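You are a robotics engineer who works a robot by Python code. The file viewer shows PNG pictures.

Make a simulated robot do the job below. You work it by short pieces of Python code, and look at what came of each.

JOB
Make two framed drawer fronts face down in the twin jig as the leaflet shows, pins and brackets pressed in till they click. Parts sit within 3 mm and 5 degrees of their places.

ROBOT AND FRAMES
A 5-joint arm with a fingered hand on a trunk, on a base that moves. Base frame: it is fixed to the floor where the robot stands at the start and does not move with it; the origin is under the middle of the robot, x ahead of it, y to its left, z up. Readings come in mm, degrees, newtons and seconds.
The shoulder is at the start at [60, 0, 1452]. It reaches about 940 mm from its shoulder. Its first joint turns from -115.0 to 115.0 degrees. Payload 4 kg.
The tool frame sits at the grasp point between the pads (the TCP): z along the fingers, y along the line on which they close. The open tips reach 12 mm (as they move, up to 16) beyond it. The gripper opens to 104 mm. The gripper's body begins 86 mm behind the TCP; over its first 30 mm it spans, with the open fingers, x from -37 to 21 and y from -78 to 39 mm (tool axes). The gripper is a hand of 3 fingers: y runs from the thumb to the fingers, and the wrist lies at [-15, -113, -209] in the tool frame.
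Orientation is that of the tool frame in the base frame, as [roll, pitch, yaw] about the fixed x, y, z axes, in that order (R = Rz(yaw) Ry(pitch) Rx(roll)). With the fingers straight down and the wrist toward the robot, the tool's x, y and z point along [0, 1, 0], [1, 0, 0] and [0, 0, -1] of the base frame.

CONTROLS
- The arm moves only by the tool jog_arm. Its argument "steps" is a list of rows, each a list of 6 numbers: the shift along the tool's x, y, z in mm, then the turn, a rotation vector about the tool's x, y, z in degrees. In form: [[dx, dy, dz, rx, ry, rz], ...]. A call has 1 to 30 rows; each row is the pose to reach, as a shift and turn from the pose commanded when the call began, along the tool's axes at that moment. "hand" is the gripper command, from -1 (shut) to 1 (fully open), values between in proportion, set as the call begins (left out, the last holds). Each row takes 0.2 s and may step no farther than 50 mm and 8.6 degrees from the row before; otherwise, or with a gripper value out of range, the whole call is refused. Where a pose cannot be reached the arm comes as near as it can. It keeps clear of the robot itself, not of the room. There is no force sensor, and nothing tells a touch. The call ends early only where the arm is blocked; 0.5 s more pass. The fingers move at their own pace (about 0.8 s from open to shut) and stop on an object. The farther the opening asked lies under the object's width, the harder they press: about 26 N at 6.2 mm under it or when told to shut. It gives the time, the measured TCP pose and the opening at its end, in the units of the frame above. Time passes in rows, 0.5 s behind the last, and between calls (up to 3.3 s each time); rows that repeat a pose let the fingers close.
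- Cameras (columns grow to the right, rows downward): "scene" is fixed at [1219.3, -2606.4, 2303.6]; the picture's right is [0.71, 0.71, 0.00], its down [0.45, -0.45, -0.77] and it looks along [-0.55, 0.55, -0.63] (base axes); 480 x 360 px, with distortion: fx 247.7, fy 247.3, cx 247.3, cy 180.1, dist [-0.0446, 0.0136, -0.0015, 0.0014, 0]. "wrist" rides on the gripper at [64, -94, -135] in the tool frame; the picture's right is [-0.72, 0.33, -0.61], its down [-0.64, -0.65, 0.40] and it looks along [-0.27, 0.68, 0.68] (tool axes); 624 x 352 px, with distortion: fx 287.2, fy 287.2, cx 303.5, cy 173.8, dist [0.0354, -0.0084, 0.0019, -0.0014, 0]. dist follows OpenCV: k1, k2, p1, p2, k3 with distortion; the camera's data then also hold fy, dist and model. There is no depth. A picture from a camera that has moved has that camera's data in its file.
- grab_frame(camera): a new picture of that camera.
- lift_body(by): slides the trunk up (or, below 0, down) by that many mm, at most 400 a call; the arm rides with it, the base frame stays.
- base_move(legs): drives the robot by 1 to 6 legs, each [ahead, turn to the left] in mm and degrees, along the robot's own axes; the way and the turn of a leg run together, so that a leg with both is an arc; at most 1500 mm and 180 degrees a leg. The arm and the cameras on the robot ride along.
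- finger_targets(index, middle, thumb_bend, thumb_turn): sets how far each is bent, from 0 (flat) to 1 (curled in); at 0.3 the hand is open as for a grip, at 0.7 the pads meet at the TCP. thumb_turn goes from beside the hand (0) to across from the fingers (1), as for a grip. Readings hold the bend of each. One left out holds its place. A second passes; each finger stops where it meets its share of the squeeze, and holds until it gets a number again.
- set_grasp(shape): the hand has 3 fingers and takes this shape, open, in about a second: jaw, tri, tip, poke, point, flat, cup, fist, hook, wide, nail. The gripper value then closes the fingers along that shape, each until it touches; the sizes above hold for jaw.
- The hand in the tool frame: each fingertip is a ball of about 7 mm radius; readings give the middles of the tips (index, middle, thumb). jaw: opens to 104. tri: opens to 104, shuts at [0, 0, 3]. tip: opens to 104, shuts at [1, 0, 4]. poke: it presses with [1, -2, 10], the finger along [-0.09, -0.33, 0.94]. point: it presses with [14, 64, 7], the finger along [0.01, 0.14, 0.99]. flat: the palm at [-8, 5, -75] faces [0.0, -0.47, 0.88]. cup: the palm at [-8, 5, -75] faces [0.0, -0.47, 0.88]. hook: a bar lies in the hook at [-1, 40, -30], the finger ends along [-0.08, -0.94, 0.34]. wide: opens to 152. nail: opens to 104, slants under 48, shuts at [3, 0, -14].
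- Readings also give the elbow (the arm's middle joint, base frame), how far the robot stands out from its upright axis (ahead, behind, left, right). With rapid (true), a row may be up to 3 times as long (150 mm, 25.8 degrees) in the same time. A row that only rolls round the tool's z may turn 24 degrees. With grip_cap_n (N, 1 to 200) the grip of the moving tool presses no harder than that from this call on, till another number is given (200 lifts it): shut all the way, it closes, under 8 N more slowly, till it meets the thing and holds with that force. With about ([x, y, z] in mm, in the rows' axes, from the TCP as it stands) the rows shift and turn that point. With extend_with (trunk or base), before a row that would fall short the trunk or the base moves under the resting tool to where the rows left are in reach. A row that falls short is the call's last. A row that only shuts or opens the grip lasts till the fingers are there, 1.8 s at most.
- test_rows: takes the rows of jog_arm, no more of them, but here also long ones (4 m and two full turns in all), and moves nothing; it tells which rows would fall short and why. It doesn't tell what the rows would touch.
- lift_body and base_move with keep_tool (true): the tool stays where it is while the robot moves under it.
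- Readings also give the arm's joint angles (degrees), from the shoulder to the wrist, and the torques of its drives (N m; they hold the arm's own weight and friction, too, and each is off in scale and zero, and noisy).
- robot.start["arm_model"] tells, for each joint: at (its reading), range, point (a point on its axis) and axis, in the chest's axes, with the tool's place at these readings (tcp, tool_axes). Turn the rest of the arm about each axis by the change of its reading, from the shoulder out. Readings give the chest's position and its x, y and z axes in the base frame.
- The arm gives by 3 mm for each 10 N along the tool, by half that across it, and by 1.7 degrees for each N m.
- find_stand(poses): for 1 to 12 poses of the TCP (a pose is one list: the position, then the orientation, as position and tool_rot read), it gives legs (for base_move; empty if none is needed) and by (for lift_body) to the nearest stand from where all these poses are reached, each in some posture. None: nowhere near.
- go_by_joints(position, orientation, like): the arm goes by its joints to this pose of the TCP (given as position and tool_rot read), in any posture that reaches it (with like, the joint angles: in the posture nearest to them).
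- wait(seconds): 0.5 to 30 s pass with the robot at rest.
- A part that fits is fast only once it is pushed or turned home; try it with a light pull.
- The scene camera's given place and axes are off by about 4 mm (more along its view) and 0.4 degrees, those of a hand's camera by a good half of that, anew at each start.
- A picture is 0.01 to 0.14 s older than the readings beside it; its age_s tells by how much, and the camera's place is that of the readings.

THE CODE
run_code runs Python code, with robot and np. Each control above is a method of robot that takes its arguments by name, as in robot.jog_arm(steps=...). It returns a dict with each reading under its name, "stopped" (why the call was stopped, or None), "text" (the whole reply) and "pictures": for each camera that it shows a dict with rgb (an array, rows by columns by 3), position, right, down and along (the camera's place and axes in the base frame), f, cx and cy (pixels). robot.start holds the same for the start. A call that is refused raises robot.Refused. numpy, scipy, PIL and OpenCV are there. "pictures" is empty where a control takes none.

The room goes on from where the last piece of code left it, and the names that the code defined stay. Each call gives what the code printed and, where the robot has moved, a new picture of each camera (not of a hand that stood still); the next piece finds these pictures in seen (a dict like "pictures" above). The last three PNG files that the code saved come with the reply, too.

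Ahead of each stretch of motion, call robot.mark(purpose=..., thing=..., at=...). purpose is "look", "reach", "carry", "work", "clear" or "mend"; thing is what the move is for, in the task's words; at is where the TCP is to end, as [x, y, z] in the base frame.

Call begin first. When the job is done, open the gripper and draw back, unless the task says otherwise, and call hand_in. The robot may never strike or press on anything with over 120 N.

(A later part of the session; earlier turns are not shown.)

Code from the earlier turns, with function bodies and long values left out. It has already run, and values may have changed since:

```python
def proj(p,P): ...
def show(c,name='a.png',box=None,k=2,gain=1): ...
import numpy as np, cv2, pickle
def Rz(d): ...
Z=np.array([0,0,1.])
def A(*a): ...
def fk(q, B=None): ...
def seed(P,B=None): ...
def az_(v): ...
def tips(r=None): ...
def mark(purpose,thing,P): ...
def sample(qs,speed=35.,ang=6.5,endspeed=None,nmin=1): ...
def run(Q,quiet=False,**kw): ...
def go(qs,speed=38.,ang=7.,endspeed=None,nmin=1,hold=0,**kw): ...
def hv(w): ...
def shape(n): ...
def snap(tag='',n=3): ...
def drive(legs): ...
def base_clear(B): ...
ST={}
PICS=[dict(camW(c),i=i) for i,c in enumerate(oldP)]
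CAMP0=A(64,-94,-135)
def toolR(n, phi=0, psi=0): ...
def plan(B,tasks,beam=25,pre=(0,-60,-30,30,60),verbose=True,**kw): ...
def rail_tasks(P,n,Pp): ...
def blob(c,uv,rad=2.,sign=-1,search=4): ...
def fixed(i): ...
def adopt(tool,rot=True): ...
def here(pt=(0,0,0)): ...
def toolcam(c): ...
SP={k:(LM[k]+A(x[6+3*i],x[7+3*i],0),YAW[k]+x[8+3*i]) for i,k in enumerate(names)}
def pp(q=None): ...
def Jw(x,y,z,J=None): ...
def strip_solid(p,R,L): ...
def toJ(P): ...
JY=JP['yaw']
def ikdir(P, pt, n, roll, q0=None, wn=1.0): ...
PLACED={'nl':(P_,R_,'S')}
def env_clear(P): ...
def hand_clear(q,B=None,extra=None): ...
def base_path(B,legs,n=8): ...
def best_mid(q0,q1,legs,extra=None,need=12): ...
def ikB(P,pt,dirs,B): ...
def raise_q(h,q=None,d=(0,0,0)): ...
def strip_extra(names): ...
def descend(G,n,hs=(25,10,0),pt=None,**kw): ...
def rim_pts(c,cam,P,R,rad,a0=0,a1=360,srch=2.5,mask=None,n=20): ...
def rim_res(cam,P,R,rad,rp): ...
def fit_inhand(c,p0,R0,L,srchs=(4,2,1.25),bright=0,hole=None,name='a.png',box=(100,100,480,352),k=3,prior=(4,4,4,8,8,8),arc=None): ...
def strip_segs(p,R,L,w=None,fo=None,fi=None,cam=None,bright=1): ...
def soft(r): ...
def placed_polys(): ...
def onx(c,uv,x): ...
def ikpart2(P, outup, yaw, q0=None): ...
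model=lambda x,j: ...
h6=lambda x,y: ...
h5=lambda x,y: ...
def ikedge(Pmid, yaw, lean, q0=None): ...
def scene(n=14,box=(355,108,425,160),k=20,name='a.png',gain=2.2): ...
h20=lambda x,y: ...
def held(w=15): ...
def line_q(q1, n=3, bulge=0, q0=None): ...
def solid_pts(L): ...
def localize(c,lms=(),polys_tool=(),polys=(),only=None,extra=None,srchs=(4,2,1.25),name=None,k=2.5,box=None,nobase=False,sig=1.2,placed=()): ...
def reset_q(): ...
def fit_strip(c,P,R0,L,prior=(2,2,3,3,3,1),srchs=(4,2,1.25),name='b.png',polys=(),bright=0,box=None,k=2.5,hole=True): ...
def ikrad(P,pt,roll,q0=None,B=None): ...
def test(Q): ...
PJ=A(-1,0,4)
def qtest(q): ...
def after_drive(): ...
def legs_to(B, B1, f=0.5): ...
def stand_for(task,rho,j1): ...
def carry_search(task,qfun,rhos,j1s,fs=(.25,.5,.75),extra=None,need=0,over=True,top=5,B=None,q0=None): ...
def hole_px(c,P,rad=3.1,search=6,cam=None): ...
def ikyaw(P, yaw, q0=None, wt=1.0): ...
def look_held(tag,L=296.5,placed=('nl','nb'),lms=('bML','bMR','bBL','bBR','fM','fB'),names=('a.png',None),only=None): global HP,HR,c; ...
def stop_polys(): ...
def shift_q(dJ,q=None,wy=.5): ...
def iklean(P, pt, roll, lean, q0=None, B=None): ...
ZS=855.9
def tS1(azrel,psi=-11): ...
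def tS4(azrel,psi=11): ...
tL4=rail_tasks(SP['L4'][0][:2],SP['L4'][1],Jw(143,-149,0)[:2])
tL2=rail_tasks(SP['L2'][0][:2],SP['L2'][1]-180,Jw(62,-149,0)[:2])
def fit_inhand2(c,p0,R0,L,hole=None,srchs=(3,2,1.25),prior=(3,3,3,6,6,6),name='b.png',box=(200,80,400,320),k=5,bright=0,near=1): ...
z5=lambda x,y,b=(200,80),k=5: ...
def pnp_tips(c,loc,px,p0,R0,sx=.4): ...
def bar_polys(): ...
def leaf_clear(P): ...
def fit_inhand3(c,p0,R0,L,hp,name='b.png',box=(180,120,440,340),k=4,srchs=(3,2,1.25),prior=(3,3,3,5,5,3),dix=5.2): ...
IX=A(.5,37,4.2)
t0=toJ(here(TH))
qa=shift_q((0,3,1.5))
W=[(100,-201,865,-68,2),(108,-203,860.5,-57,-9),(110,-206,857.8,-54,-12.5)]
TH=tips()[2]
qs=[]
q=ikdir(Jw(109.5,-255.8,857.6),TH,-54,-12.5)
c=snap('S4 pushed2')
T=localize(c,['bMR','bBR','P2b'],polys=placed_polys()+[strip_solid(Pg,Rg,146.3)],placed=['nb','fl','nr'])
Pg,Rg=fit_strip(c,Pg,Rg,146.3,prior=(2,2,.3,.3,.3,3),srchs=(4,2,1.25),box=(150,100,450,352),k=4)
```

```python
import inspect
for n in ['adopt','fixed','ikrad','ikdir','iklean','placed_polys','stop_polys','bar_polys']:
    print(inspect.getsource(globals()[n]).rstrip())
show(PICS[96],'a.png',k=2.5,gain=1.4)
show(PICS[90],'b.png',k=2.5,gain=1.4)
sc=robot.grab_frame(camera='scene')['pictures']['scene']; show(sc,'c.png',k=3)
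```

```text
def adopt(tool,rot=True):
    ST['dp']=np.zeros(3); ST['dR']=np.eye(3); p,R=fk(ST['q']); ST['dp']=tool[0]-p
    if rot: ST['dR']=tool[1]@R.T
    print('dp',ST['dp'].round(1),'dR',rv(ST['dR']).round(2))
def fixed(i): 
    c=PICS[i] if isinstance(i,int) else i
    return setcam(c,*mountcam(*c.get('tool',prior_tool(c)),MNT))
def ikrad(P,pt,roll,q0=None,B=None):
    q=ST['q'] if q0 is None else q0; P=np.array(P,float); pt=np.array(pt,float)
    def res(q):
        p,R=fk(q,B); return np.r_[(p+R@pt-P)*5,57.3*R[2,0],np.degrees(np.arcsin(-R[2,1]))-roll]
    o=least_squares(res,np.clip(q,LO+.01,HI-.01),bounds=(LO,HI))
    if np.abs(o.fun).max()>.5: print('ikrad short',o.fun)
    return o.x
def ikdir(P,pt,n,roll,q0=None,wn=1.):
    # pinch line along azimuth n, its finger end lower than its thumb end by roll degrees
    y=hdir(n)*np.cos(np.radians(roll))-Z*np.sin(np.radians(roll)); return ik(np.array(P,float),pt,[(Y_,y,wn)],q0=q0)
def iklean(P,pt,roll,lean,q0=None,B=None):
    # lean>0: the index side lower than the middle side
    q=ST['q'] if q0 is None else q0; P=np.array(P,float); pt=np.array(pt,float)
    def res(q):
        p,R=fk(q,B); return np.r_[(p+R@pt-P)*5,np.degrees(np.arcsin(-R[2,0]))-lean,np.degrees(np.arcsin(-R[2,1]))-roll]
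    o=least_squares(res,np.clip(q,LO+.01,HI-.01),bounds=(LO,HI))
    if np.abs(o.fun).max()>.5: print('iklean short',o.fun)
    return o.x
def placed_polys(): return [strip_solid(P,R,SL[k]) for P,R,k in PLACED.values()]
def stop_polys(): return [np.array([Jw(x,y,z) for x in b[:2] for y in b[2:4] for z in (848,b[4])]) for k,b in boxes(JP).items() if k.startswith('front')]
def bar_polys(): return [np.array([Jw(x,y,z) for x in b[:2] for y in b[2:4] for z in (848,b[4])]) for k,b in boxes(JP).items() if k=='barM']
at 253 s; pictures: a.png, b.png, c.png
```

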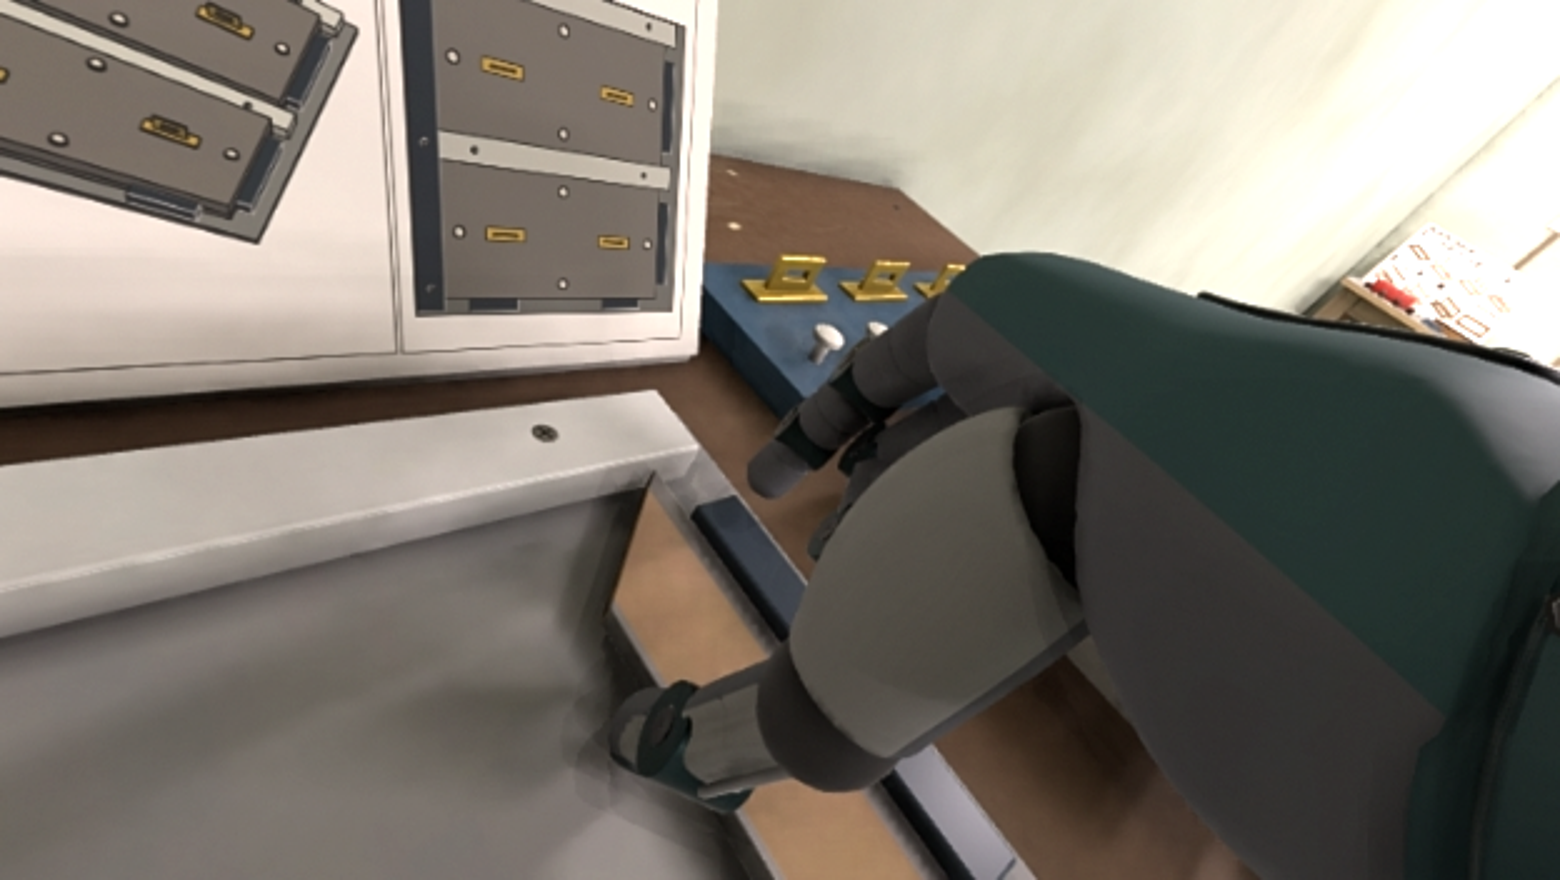

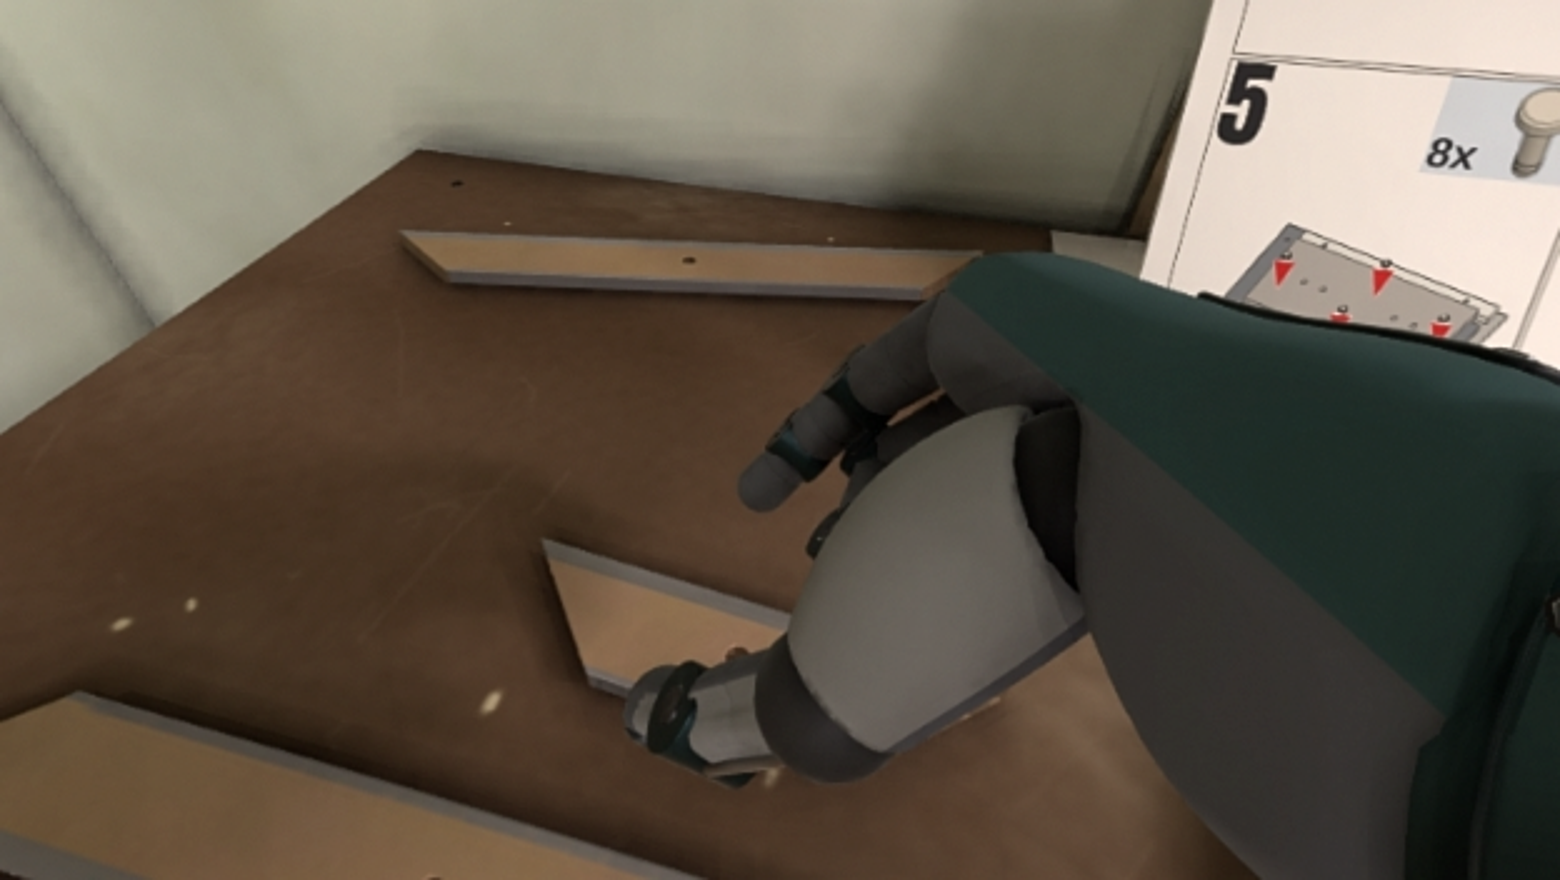

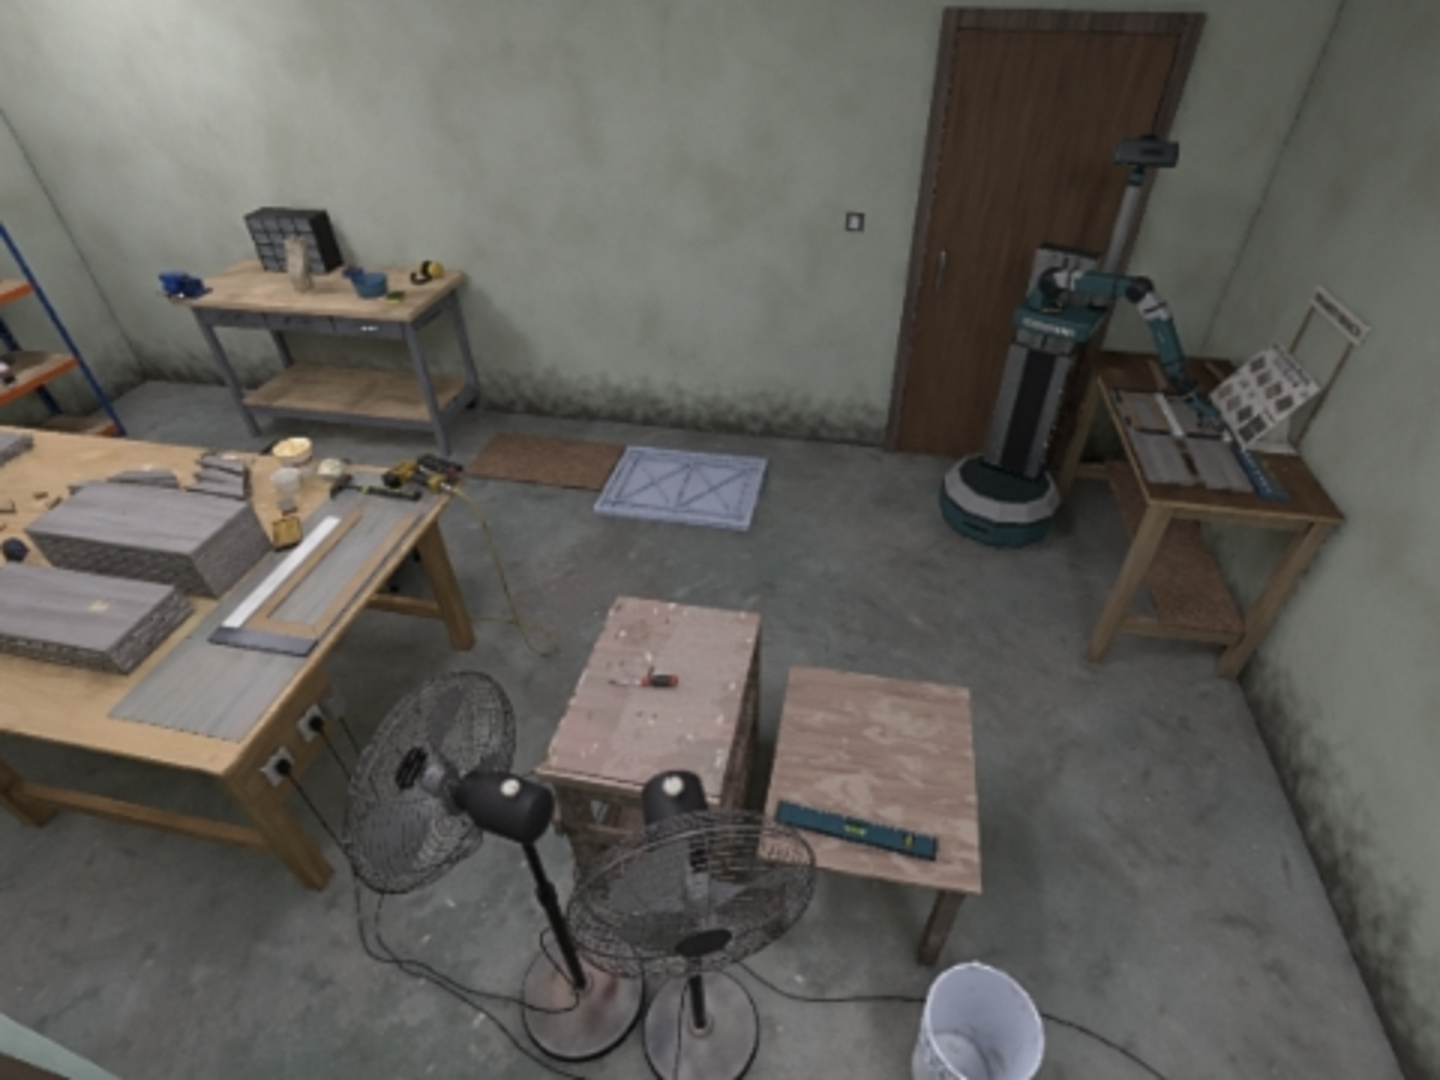

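```python
PLACED['fr']=(Jw(102.6,-279.6,ZS),Rz(JY-90),'S'); SP.pop('S4')
print(tL2[1][0],toJ(tL2[1][0]),toJ(tL4[1][0]))
tL2=rail_tasks(SP['L2'][0][:2],SP['L2'][1]-180,Jw(62,-149,0)[:2]); tL4=rail_tasks(SP['L4'][0][:2],SP['L4'][1],Jw(143,-149,0)[:2])
pl=plan(ST['B'],tL2+tL4,rho=(285,625),beam=30)
# L2 re-measure from the last view that shows it
for i in (90,91):
    c=PICS[i]; print(i,'tool' in c)
    try:
        P,R=fit_strip(c,SP['L2'][0],Rz(SP['L2'][1]),296.5,prior=(3,3,.3,.3,.3,3),name='ab'[i-90]+'.png'); print(P,az_(R[:,0]))
    except Exception as e: print(e)
```

```text
[748.17  -7.81 855.  ] [  62. -149.  855.] [ 143. -149.  855.]
cost 1558
  legs [[0.0, 30.0], [-75.0, 26.0]] B [199. 400. -58.] rho 399 j1 -57 clear 18
  legs [[393.0, -30.0]] B [313.  29. -88.] rho 321 j1 -89 clear 64
  legs [[-247.0, 2.0]] B [300. 276. -86.] rho 615 j1 -98 clear 30
  legs [[247.0, -2.0]] B [313.  29. -88.] rho 402 j1 -89 clear 64
90 True
efit n 83 med 0.08 x [-0.87  0.9   0.   -0.01 -0.    0.03] sd [0.09 0.76 0.3  0.29 0.3  0.09]
hole J [ 63.31 216.01 851.01] yaw J 177.97 tilt (x up, y up) [ 0. -0.]
corners in jig frame [[40.0, 68.5, 851.0], [77.4, 103.4, 851.0], [85.4, 327.3, 851.0], [50.5, 364.8, 851.0]]
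[742.28 357.15 851.01] 179.1018978814576
91 False
efit n 76 med 0.08 x [-0.8   0.01 -0.    0.   -0.    0.03] sd [0.09 3.   0.3  0.3  0.3  0.09]
hole J [ 63.36 215.12 851.  ] yaw J 177.98 tilt (x up, y up) [0. 0.]
corners in jig frame [[40.0, 67.6, 851.0], [77.5, 102.5, 851.0], [85.4, 326.5, 851.0], [50.5, 363.9, 851.0]]
[742.36 356.26 851.  ] 179.10581910516532
at 253 s; pictures: a.png, b.png
```

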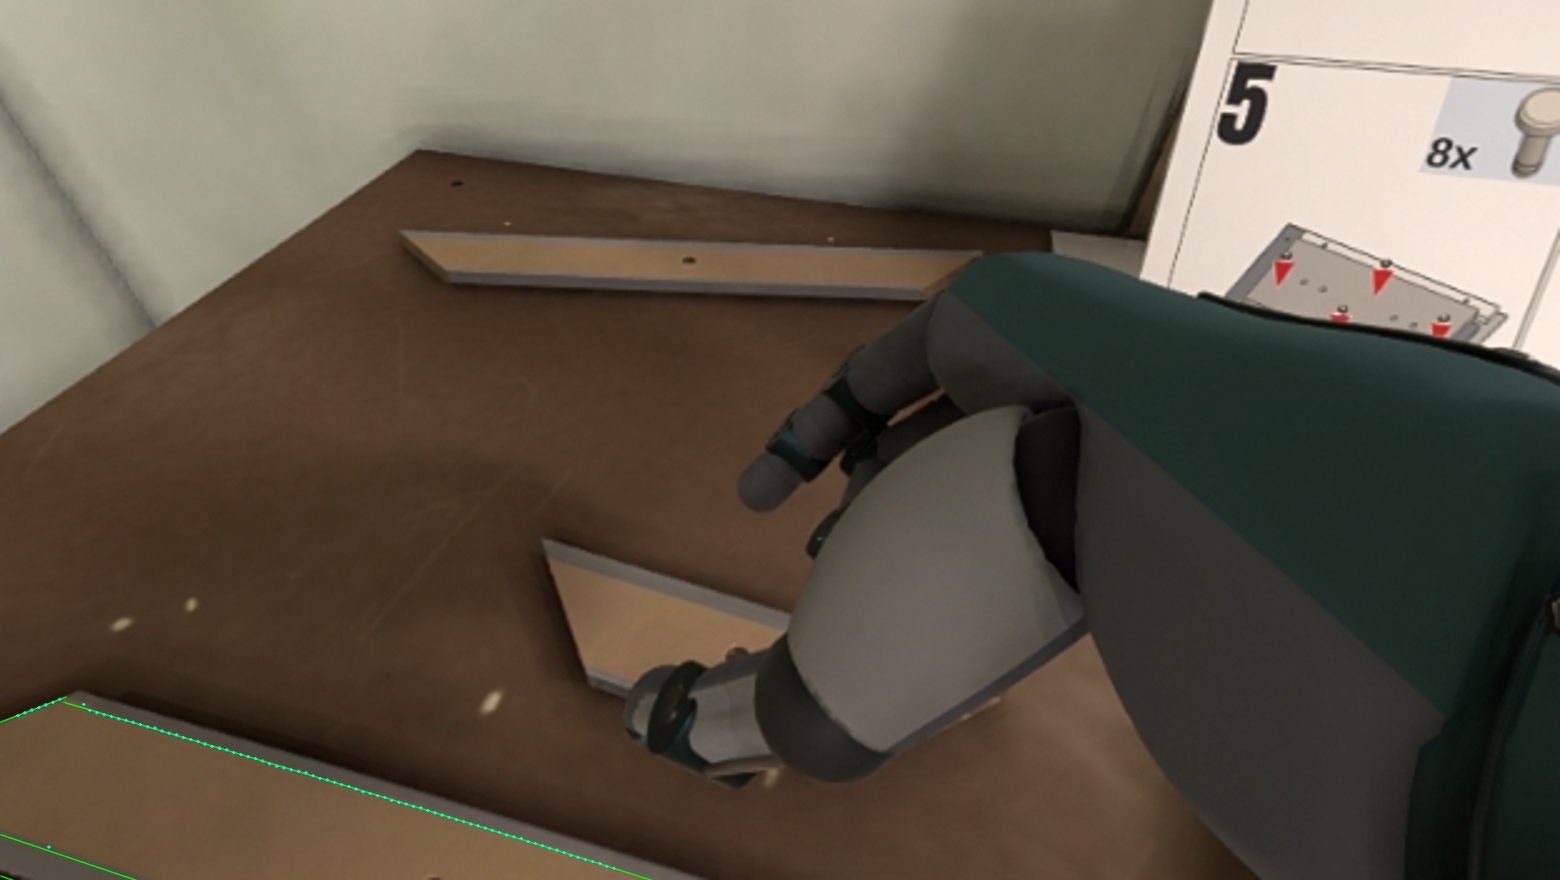

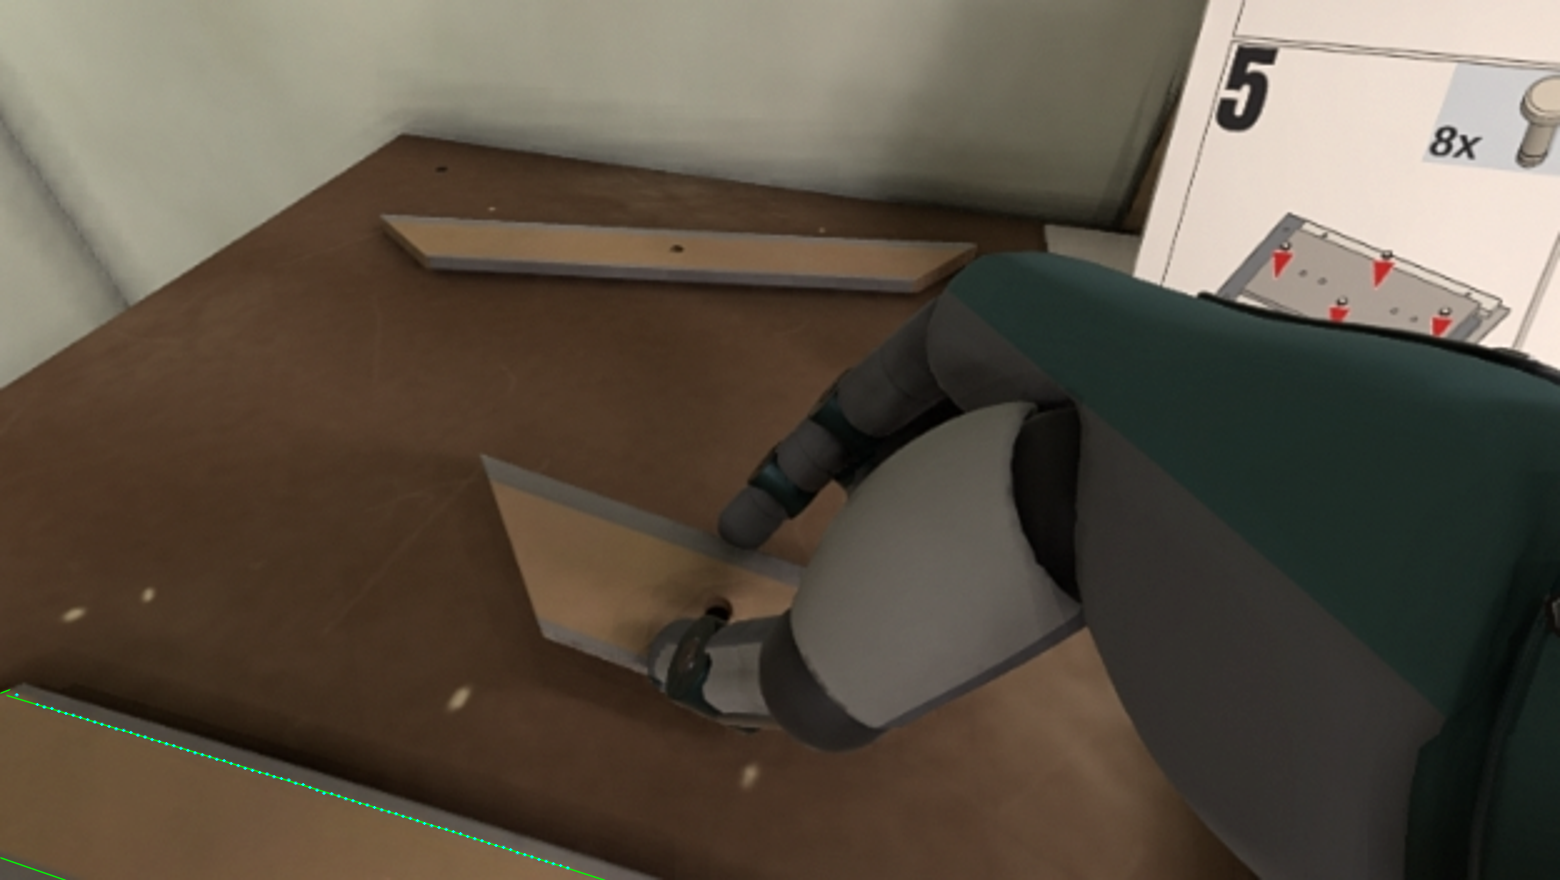

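```python
G2=A(*SP['L2'][0][:2],848.3); n2=SP['L2'][1]-180
task=(G2-toolR(n2)@PJ,toolR(n2))
qa=shift_q([0,9,1]); qb=shift_q([-6,14,30]); 
qf=lambda b: ikrad(G2+Z*30,PJ,-1,q0=seed(G2,b),B=b)
out=carry_search(task,qf,[340,370,400,430,460],[-45,-55,-65,-75,-85,-95],over=False,need=10,q0=qb,top=8)
print(base_clear(ST['B']))
```

```text
1673 rho 400 j1 -55 legs [[-19.4, 45.3], [-58.3, 12.7]] B [196. 400. -56.] clear -2 off 0 len 962
1872 rho 400 j1 -45 legs [[-19.0, 53.2], [-56.9, 14.8]] B [188. 394. -46.] clear -2 off 0 len 1147
1897 rho 430 j1 -85 legs [[-22.0, 63.9], [-66.1, -35.9]] B [196. 411. -86.] clear -2 off 0 len 1118
1898 rho 400 j1 -45 legs [[-39.2, 70.0], [-39.2, -1.9]] B [188. 394. -46.] clear -2 off 0 len 1166
1926 rho 430 j1 -75 legs [[-22.7, 69.7], [-68.2, -31.7]] B [185. 409. -76.] clear -2 off 0 len 1144
2010 rho 430 j1 -65 legs [[-23.3, 75.2], [-70.0, -27.2]] B [176. 406. -66.] clear -2 off 0 len 1225
2123 rho 430 j1 -55 legs [[-23.8, 80.6], [-71.4, -22.6]] B [166. 401. -56.] clear -2 off 0 len 1336
2180 rho 430 j1 -75 legs [[-46.8, 79.0], [-46.8, -41.0]] B [185. 409. -76.] clear -2 off 0 len 1368
52.737285816906365
at 253 s; pictures: none, as the robot has not moved
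```

```python
legs=[(-19.4,45.3),(-58.3,12.7)]
B1=base_path(ST['B'],legs)[-1]
q1=ikrad(G2+Z*48,PJ,-1,q0=seed(G2,B1),B=B1); print(q1)
qm,cl=best_mid(qb,q1,legs)
print(qm, fk(qm)[0], [fk(qm,b)[0].round() for b in base_path(ST['B'],legs,3)])
qc=shift_q([-25,30,45])
Q=sample([qa,qb,qc,qm]); print(len(Q)); print(np.array([fk(q)[0] for q in Q]).round()); test(Q)
```

```text
[-55.02  46.1  119.34 -23.43  -0.  ]
mid (0.5, 1, -8) len 1095 clear 22
[-66.6   38.1  119.34 -23.43  -0.  ] [ 588.37 -119.35  975.4 ] [array([ 585., -122.,  975.]), array([692.,  -6., 975.]), array([766., 134., 975.]), array([800., 288., 975.]), array([795., 349., 975.]), array([786., 409., 975.]), array([772., 468., 975.])]
11
[[ 816. -131.  875.]
 [ 811. -127.  901.]
 [ 787. -109.  917.]
 [ 757.  -96.  930.]
 [ 725.  -89.  940.]
 [ 692.  -88.  949.]
 [ 659.  -91.  957.]
 [ 630.  -99.  964.]
 [ 611. -107.  969.]
 [ 597. -114.  973.]
 [ 588. -119.  975.]]
every row is in reach
fingertips at the last pose, as now bent (base frame): [[590.0, 218.0, 976.0], [540.0, 221.0, 1020.0], [518.0, 236.0, 965.0]]
at 253 s; pictures: scene, wrist
```

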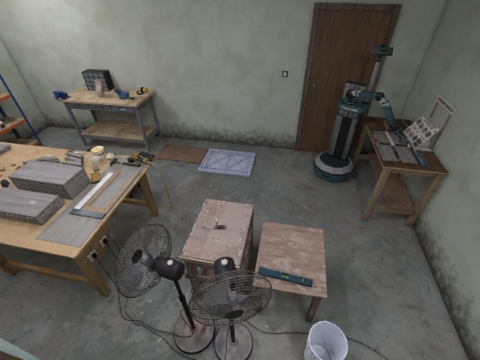

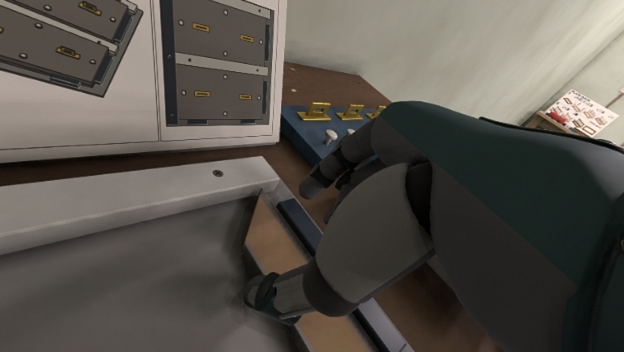

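```python
q1=ikrad(G2+Z*56,PJ,-1,q0=seed(G2,B1),B=B1)
print([round(hand_clear(q1,b)) for b in base_path(ST['B'],legs,4)])
mark('clear','far right frame strip',fk(qb)[0])
q_0=ST['q'].copy(); Q=[shift_q([0,4,.3]),shift_q([0,9,1.5]),shift_q([-2,12,12])]
ST['q']=Q[-1]; Q+=list(sample([shift_q([-14,16,36],q_0),shift_q([-60,30,48],q_0),q1],speed=42)); ST['q']=q_0
print(np.array([fk(q)[0] for q in Q]).round().tolist())
run(Q)
mark('reach','long frame strip for the far frame',G2)
shape('jaw'); drive(legs); after_drive()
c=snap('over L2'); show(c,'a.png',k=2.5,gain=1.4)
```

```text
[30, 24, 24, 24, 38, 44, 44, 44, 44]
[[819.0, -138.0, 869.0], [819.0, -133.0, 870.0], [817.0, -130.0, 881.0], [812.0, -129.0, 897.0], [790.0, -122.0, 912.0], [755.0, -113.0, 916.0], [716.0, -109.0, 914.0], [677.0, -108.0, 913.0], [637.0, -109.0, 912.0], [598.0, -113.0, 912.0], [560.0, -121.0, 911.0], [528.0, -131.0, 910.0], [506.0, -140.0, 910.0], [491.0, -147.0, 909.0], [479.0, -154.0, 909.0]]
t 255.9 tcp [ 479.3 -153.9  907.1] read-cmd [-0.1 -0.4 -1.7] [ 0.3 -0.1 -0.2] dq [-0.3  0.2  0.1 -0.2  0.5] w 60.7 cz 1234.3 tq [  0.16 -16.21  -6.01  -0.34   0.03]
t 256.8 tcp [ 479.2 -154.3  907. ] read-cmd [-0.2 -0.8 -1.8] [ 0.3 -0.1 -0.2] dq [-0.2  0.2  0.1 -0.2  0.4] w 101.8 cz 1234.3 tq [  0.11 -16.66  -5.32  -0.54   0.1 ]
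base [ 197.2  400.2  -55.5 1232.1] off [ 0.8  0.1  0.4 -0.8]
t 260.6 tcp [742.1 364.  907.7] read-cmd [-5.2 -0.7 -0.3] [-0.1 -0.1  0.3] dq [-0.2  0.2  0.4 -0.9 -0.1] w 98.4 cz 1232.1 tq [ -0.07 -16.64  -5.69  -0.43   0.11]
at 261 s; pictures: scene, wrist, a.png
```

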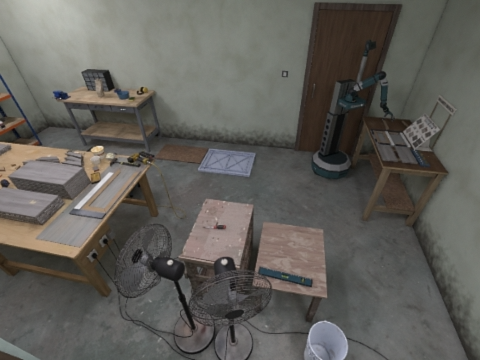

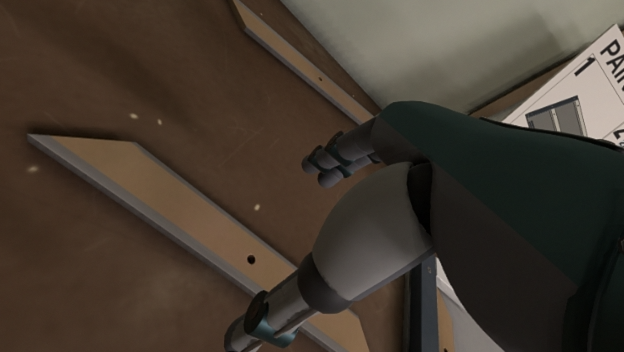

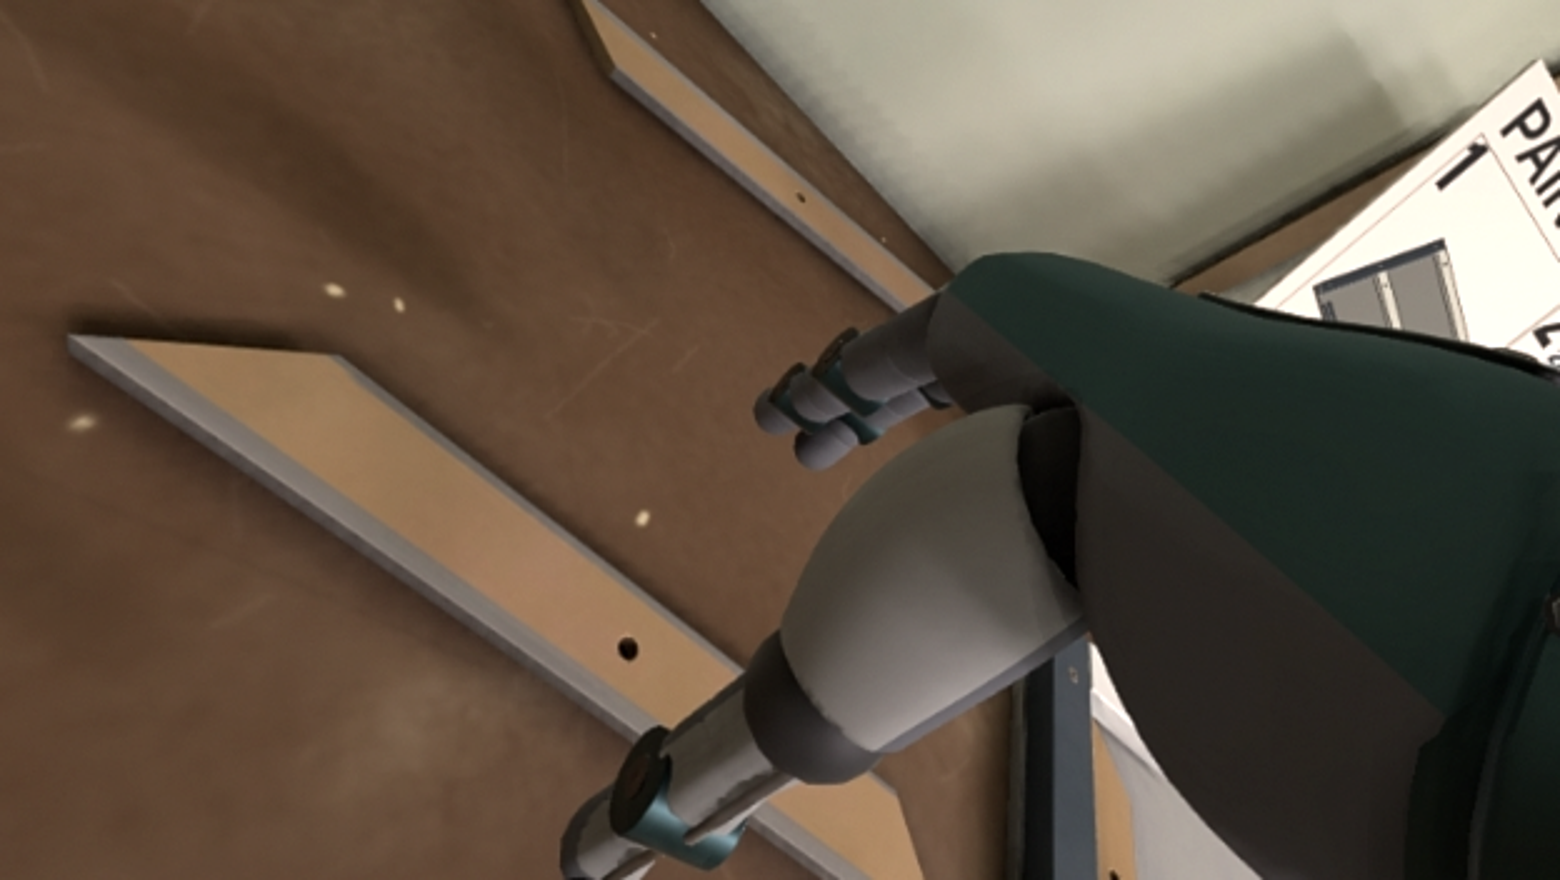

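```python
T=localize(c,['L2','L4','cr2','cr3','cr4','fB'],extra=strip_extra(['L2','L4']),only=['fence'],name='a.png',srchs=(6,3,1.25)); adopt(T)
P,R=fit_strip(c,SP['L2'][0],Rz(SP['L2'][1]),296.5,prior=(3,3,.3,.3,.3,3),name=None); print(P,az_(R[:,0]))
q=ikrad(A(P[0],P[1],848.3),PJ,-1); print(q,az_(fk(q)[1][:,1]))
```

```text
[('L2', [-0.6, -0.6]), ('L4', [-0.5, 0.2]), ('cr2', [-0.6, -0.6]), ('cr3', [-0.4, -0.8]), ('cr4', [-0.6, -1.2]), ('fB', [2.9, -0.9])]
efit n 466 med 0.11 x [-0.35 -0.74  0.28  0.15 -0.16  0.08] sd [0.06 0.13 0.16 0.05 0.03 0.03]
dp [-1.5  1.3  1.5] dR [ 0.05 -0.57  0.32]
efit n 311 med 0.08 x [ 0.04 -0.06 -0.17 -0.01 -0.49  0.01] sd [0.09 0.12 0.16 0.12 0.25 0.07]
hole J [ 64.19 215.03 850.83] yaw J 177.96 tilt (x up, y up) [ 0.5 -0. ]
corners in jig frame [[40.8, 67.5, 851.0], [78.3, 102.4, 850.7], [86.3, 326.4, 850.7], [51.4, 363.8, 851.0]]
[743.19 356.19 850.83] 179.08547575220823
[-54.39  54.07 115.41 -26.9   -0.1 ] -0.7002625812357556
at 261 s; pictures: a.png
```

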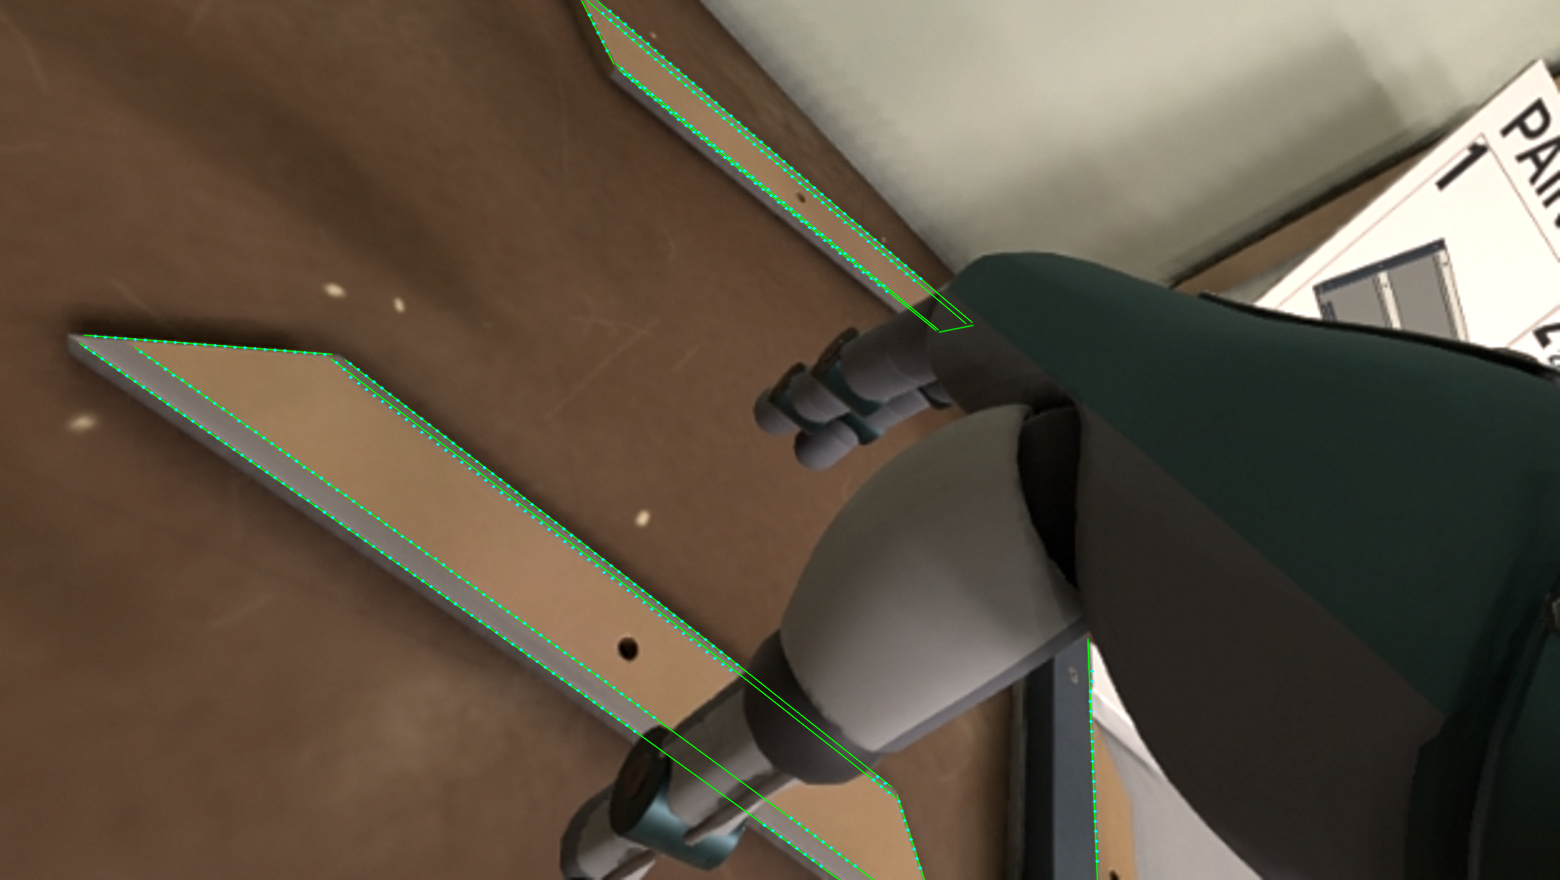

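```python
G2=A(743.2,356.2,848.3)
qs=[ikrad(G2+Z*h,PJ,-1) for h in (28,10,0)]
go(qs,speed=18,endspeed=2.5,hand=hv(50))
c=snap('at L2'); show(c,'b.png',k=2.5,gain=1.4); print(tips())
f_=fixed(c); Ph=hole_px(c,A(743.2,356.2,850.85)); print('hole by readings',Ph)
tc=toolcam(c); p,R=fk(ST['q']); hp=R.T@(A(743.2,356.2,850.85)-p); print(hp,proj(tc,hp), blob(c,proj(tc,hp)[0],rad=4.5,search=5))
```

```text
t 262.4 tcp [743.9 358.3 852.4] read-cmd [0.8 1.1 0.1] [-0.2  0.1  0.1] dq [-0.2 -0.1  0.4 -0.8 -0.2] w 49.7 cz 1232.2 tq [ -0.16 -15.3   -3.63  -0.1    0.04]
[[  6.5  32.1   3.8]
 [-10.4  32.2   3.9]
 [ -0.4 -33.4   3.4]]
hole by readings [743.52 356.86 850.85]
[-1.    0.04  1.45] [[291.05 232.49]] [289.61 234.72]
at 262 s; pictures: scene, wrist, b.png
```

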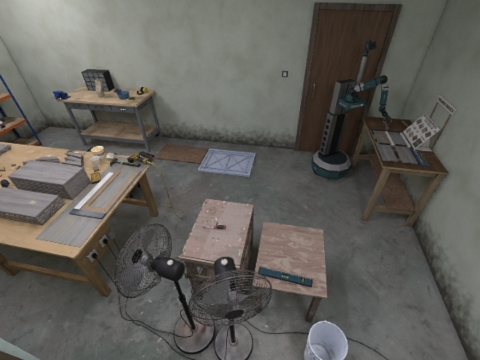

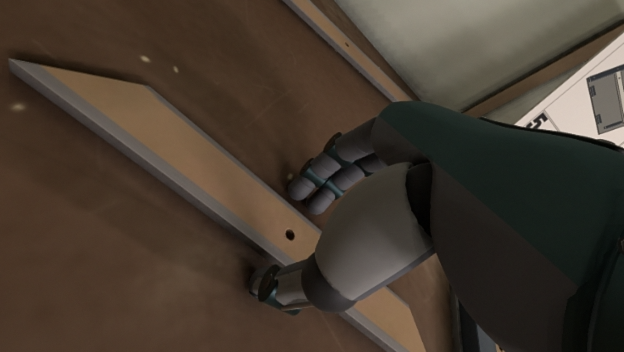

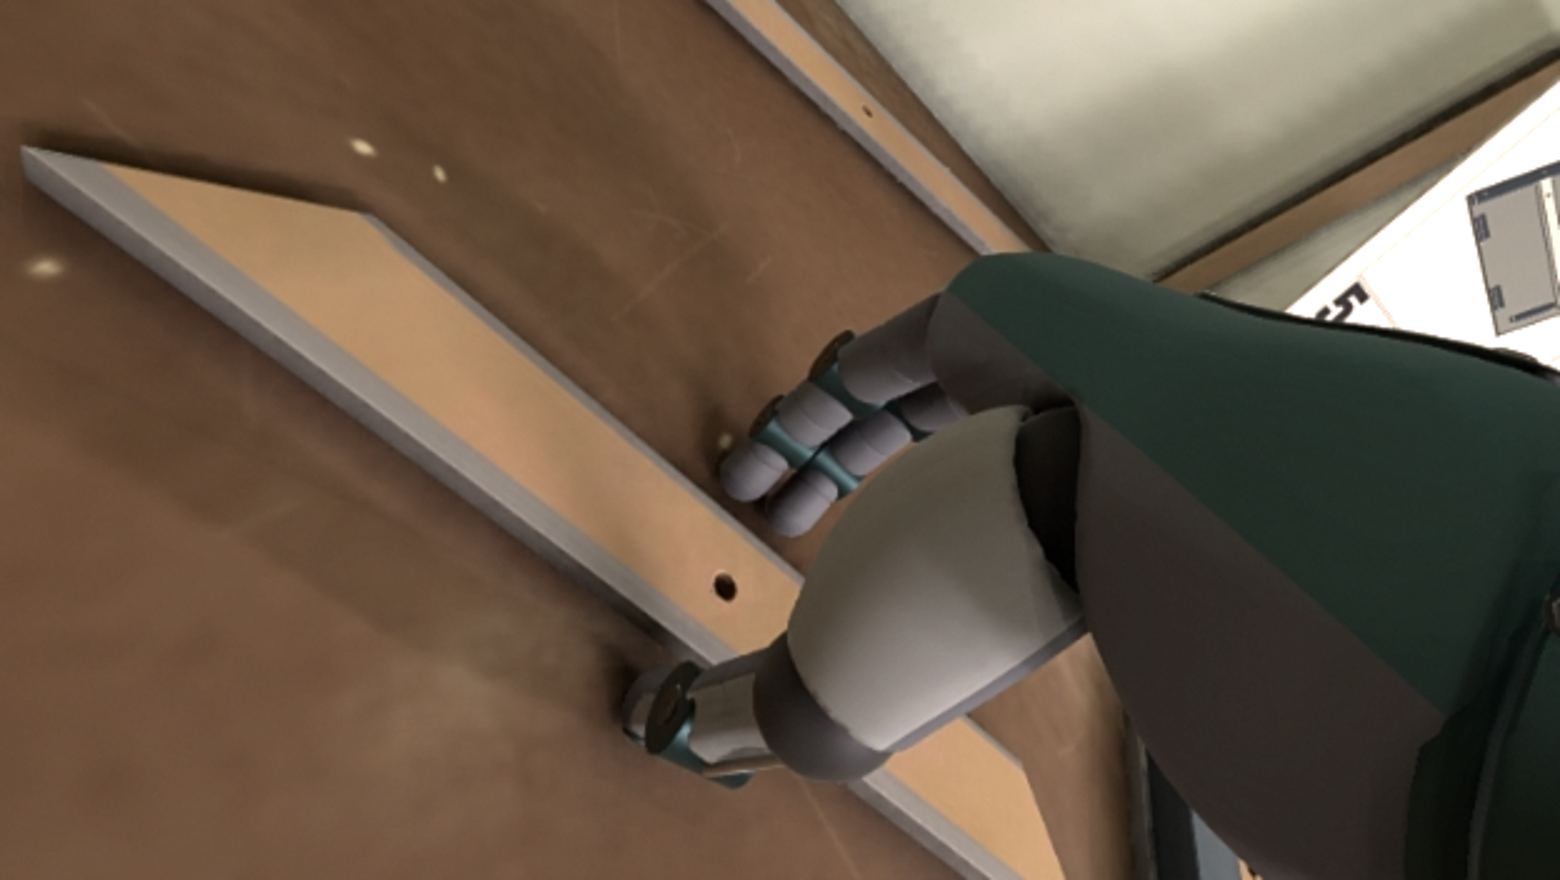

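```python
T=localize(c,['L2','L4','cr2','cr3'],extra=strip_extra(['L2','L4']),only=['fence'],name=None,srchs=(4,2,1.25))
p,R=T; print('PJ at',p+R@PJ,'tips z',[(p+R@t).round(1) for t in tips()])
for i in (44,45,46,65,66): 
    cc=PICS[i]; print(i,cc['tag'],'tool' in cc, (cc['tool'][0]+cc['tool'][1]@PJ) if 'tool' in cc else '', tips(cc['r']).tolist())
```

```text
[('L2', [-0.6, -0.8]), ('L4', [-0.5, -0.1]), ('cr2', [-0.9, -1.5]), ('cr3', [-0.7, -1.3])]
efit n 477 med 0.09 x [-0.32 -0.55  0.17  0.02 -0.14 -0.04] sd [0.09 0.1  0.13 0.06 0.03 0.04]
PJ at [743.68 356.76 850.18] tips z [array([775.9, 363.9, 851. ]), array([775.8, 347. , 850.9]), array([710.3, 357.8, 850.1])]
44 at L3 b True [859.11 410.34 849.61] [[6.0, 32.3, 4.6], [-10.8, 30.7, 4.7], [-0.1, -33.2, 3.0]]
45 L3 closed b True [859.   411.17 849.84] [[5.4, 17.9, 4.5], [-10.9, 18.5, 3.9], [0.1, -28.6, 2.6]]
46 L3 lifted b False  [[6.5, 18.7, 4.4], [-10.9, 18.5, 3.9], [0.1, -28.6, 2.6]]
65 over L1 True [573.05 373.79 890.  ] [[5.3, 32.4, 3.3], [-10.6, 31.1, 4.8], [0.2, -33.2, 2.3]]
66 L1 lifted False  [[5.4, 16.3, 3.7], [-10.5, 17.0, 4.0], [-0.9, -29.6, 3.0]]
at 262 s; pictures: none, as the robot has not moved
```

```python
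run([ST['q']]*11,hand=-1,grip_cap_n=6); print(tips())
held()
mark('carry','long frame strip to the far bay',Jw(62,-149,868))
go([raise_q(h) for h in (6,18,36)],speed=12,endspeed=5); held(); print(tips())
c=snap('L2 lifted')
HP=A(-1.5,-5,3.5); HR=fk(ST['q'])[1].T@Rz(179.1)
HP,HR=fit_inhand(c,HP,HR,296.5,name='a.png',box=(0,0,624,352),k=2.5,hole=(287,241)); print(HP); pp()
```

```text
t 265.8 tcp [741.8 358.  852.1] read-cmd [-1.4  0.8 -0.2] [-0.2  0.4 -0. ] dq [-0.2 -0.1  0.3 -0.5 -0.1] w 30.4 cz 1233.3 tq [  0.16 -16.14  -5.15  -0.5    0.08]
[[  5.7  18.2   3.7]
 [-11.5  18.9   3.4]
 [ -0.5 -28.1   3.1]]
t 267.2 tcp [743.8 358.1 887.3] read-cmd [ 0.6  0.9 -1. ] [-0.3  0.1 -0.1] dq [-0.2  0.2  0.4 -0.9 -0.2] w 30.4 cz 1233.3 tq [ -0.04 -17.33  -5.52  -0.49   0.06]
[[  5.7  18.5   3.7]
 [-11.5  18.9   3.4]
 [ -0.5 -28.1   3.1]]
efit n 361 med 0.18 x [ 0.43  0.84 -0.7  -0.16 -1.43  0.16] sd [0.14 0.12 0.17 0.11 0.22 0.07]
hole [287.4 238.8] res [-0.11  0.07]
tips in strip [array([-22.7,  -6.8,   0. ]), array([23.9, -0.5, -1.3])]
[-1.07 -4.16  2.8 ]
part [739.  356.2 885.4] yaw 179.26 tilt (x up, y up) [ 1.4 -0.2]
at 267 s; pictures: scene, wrist, a.png
```

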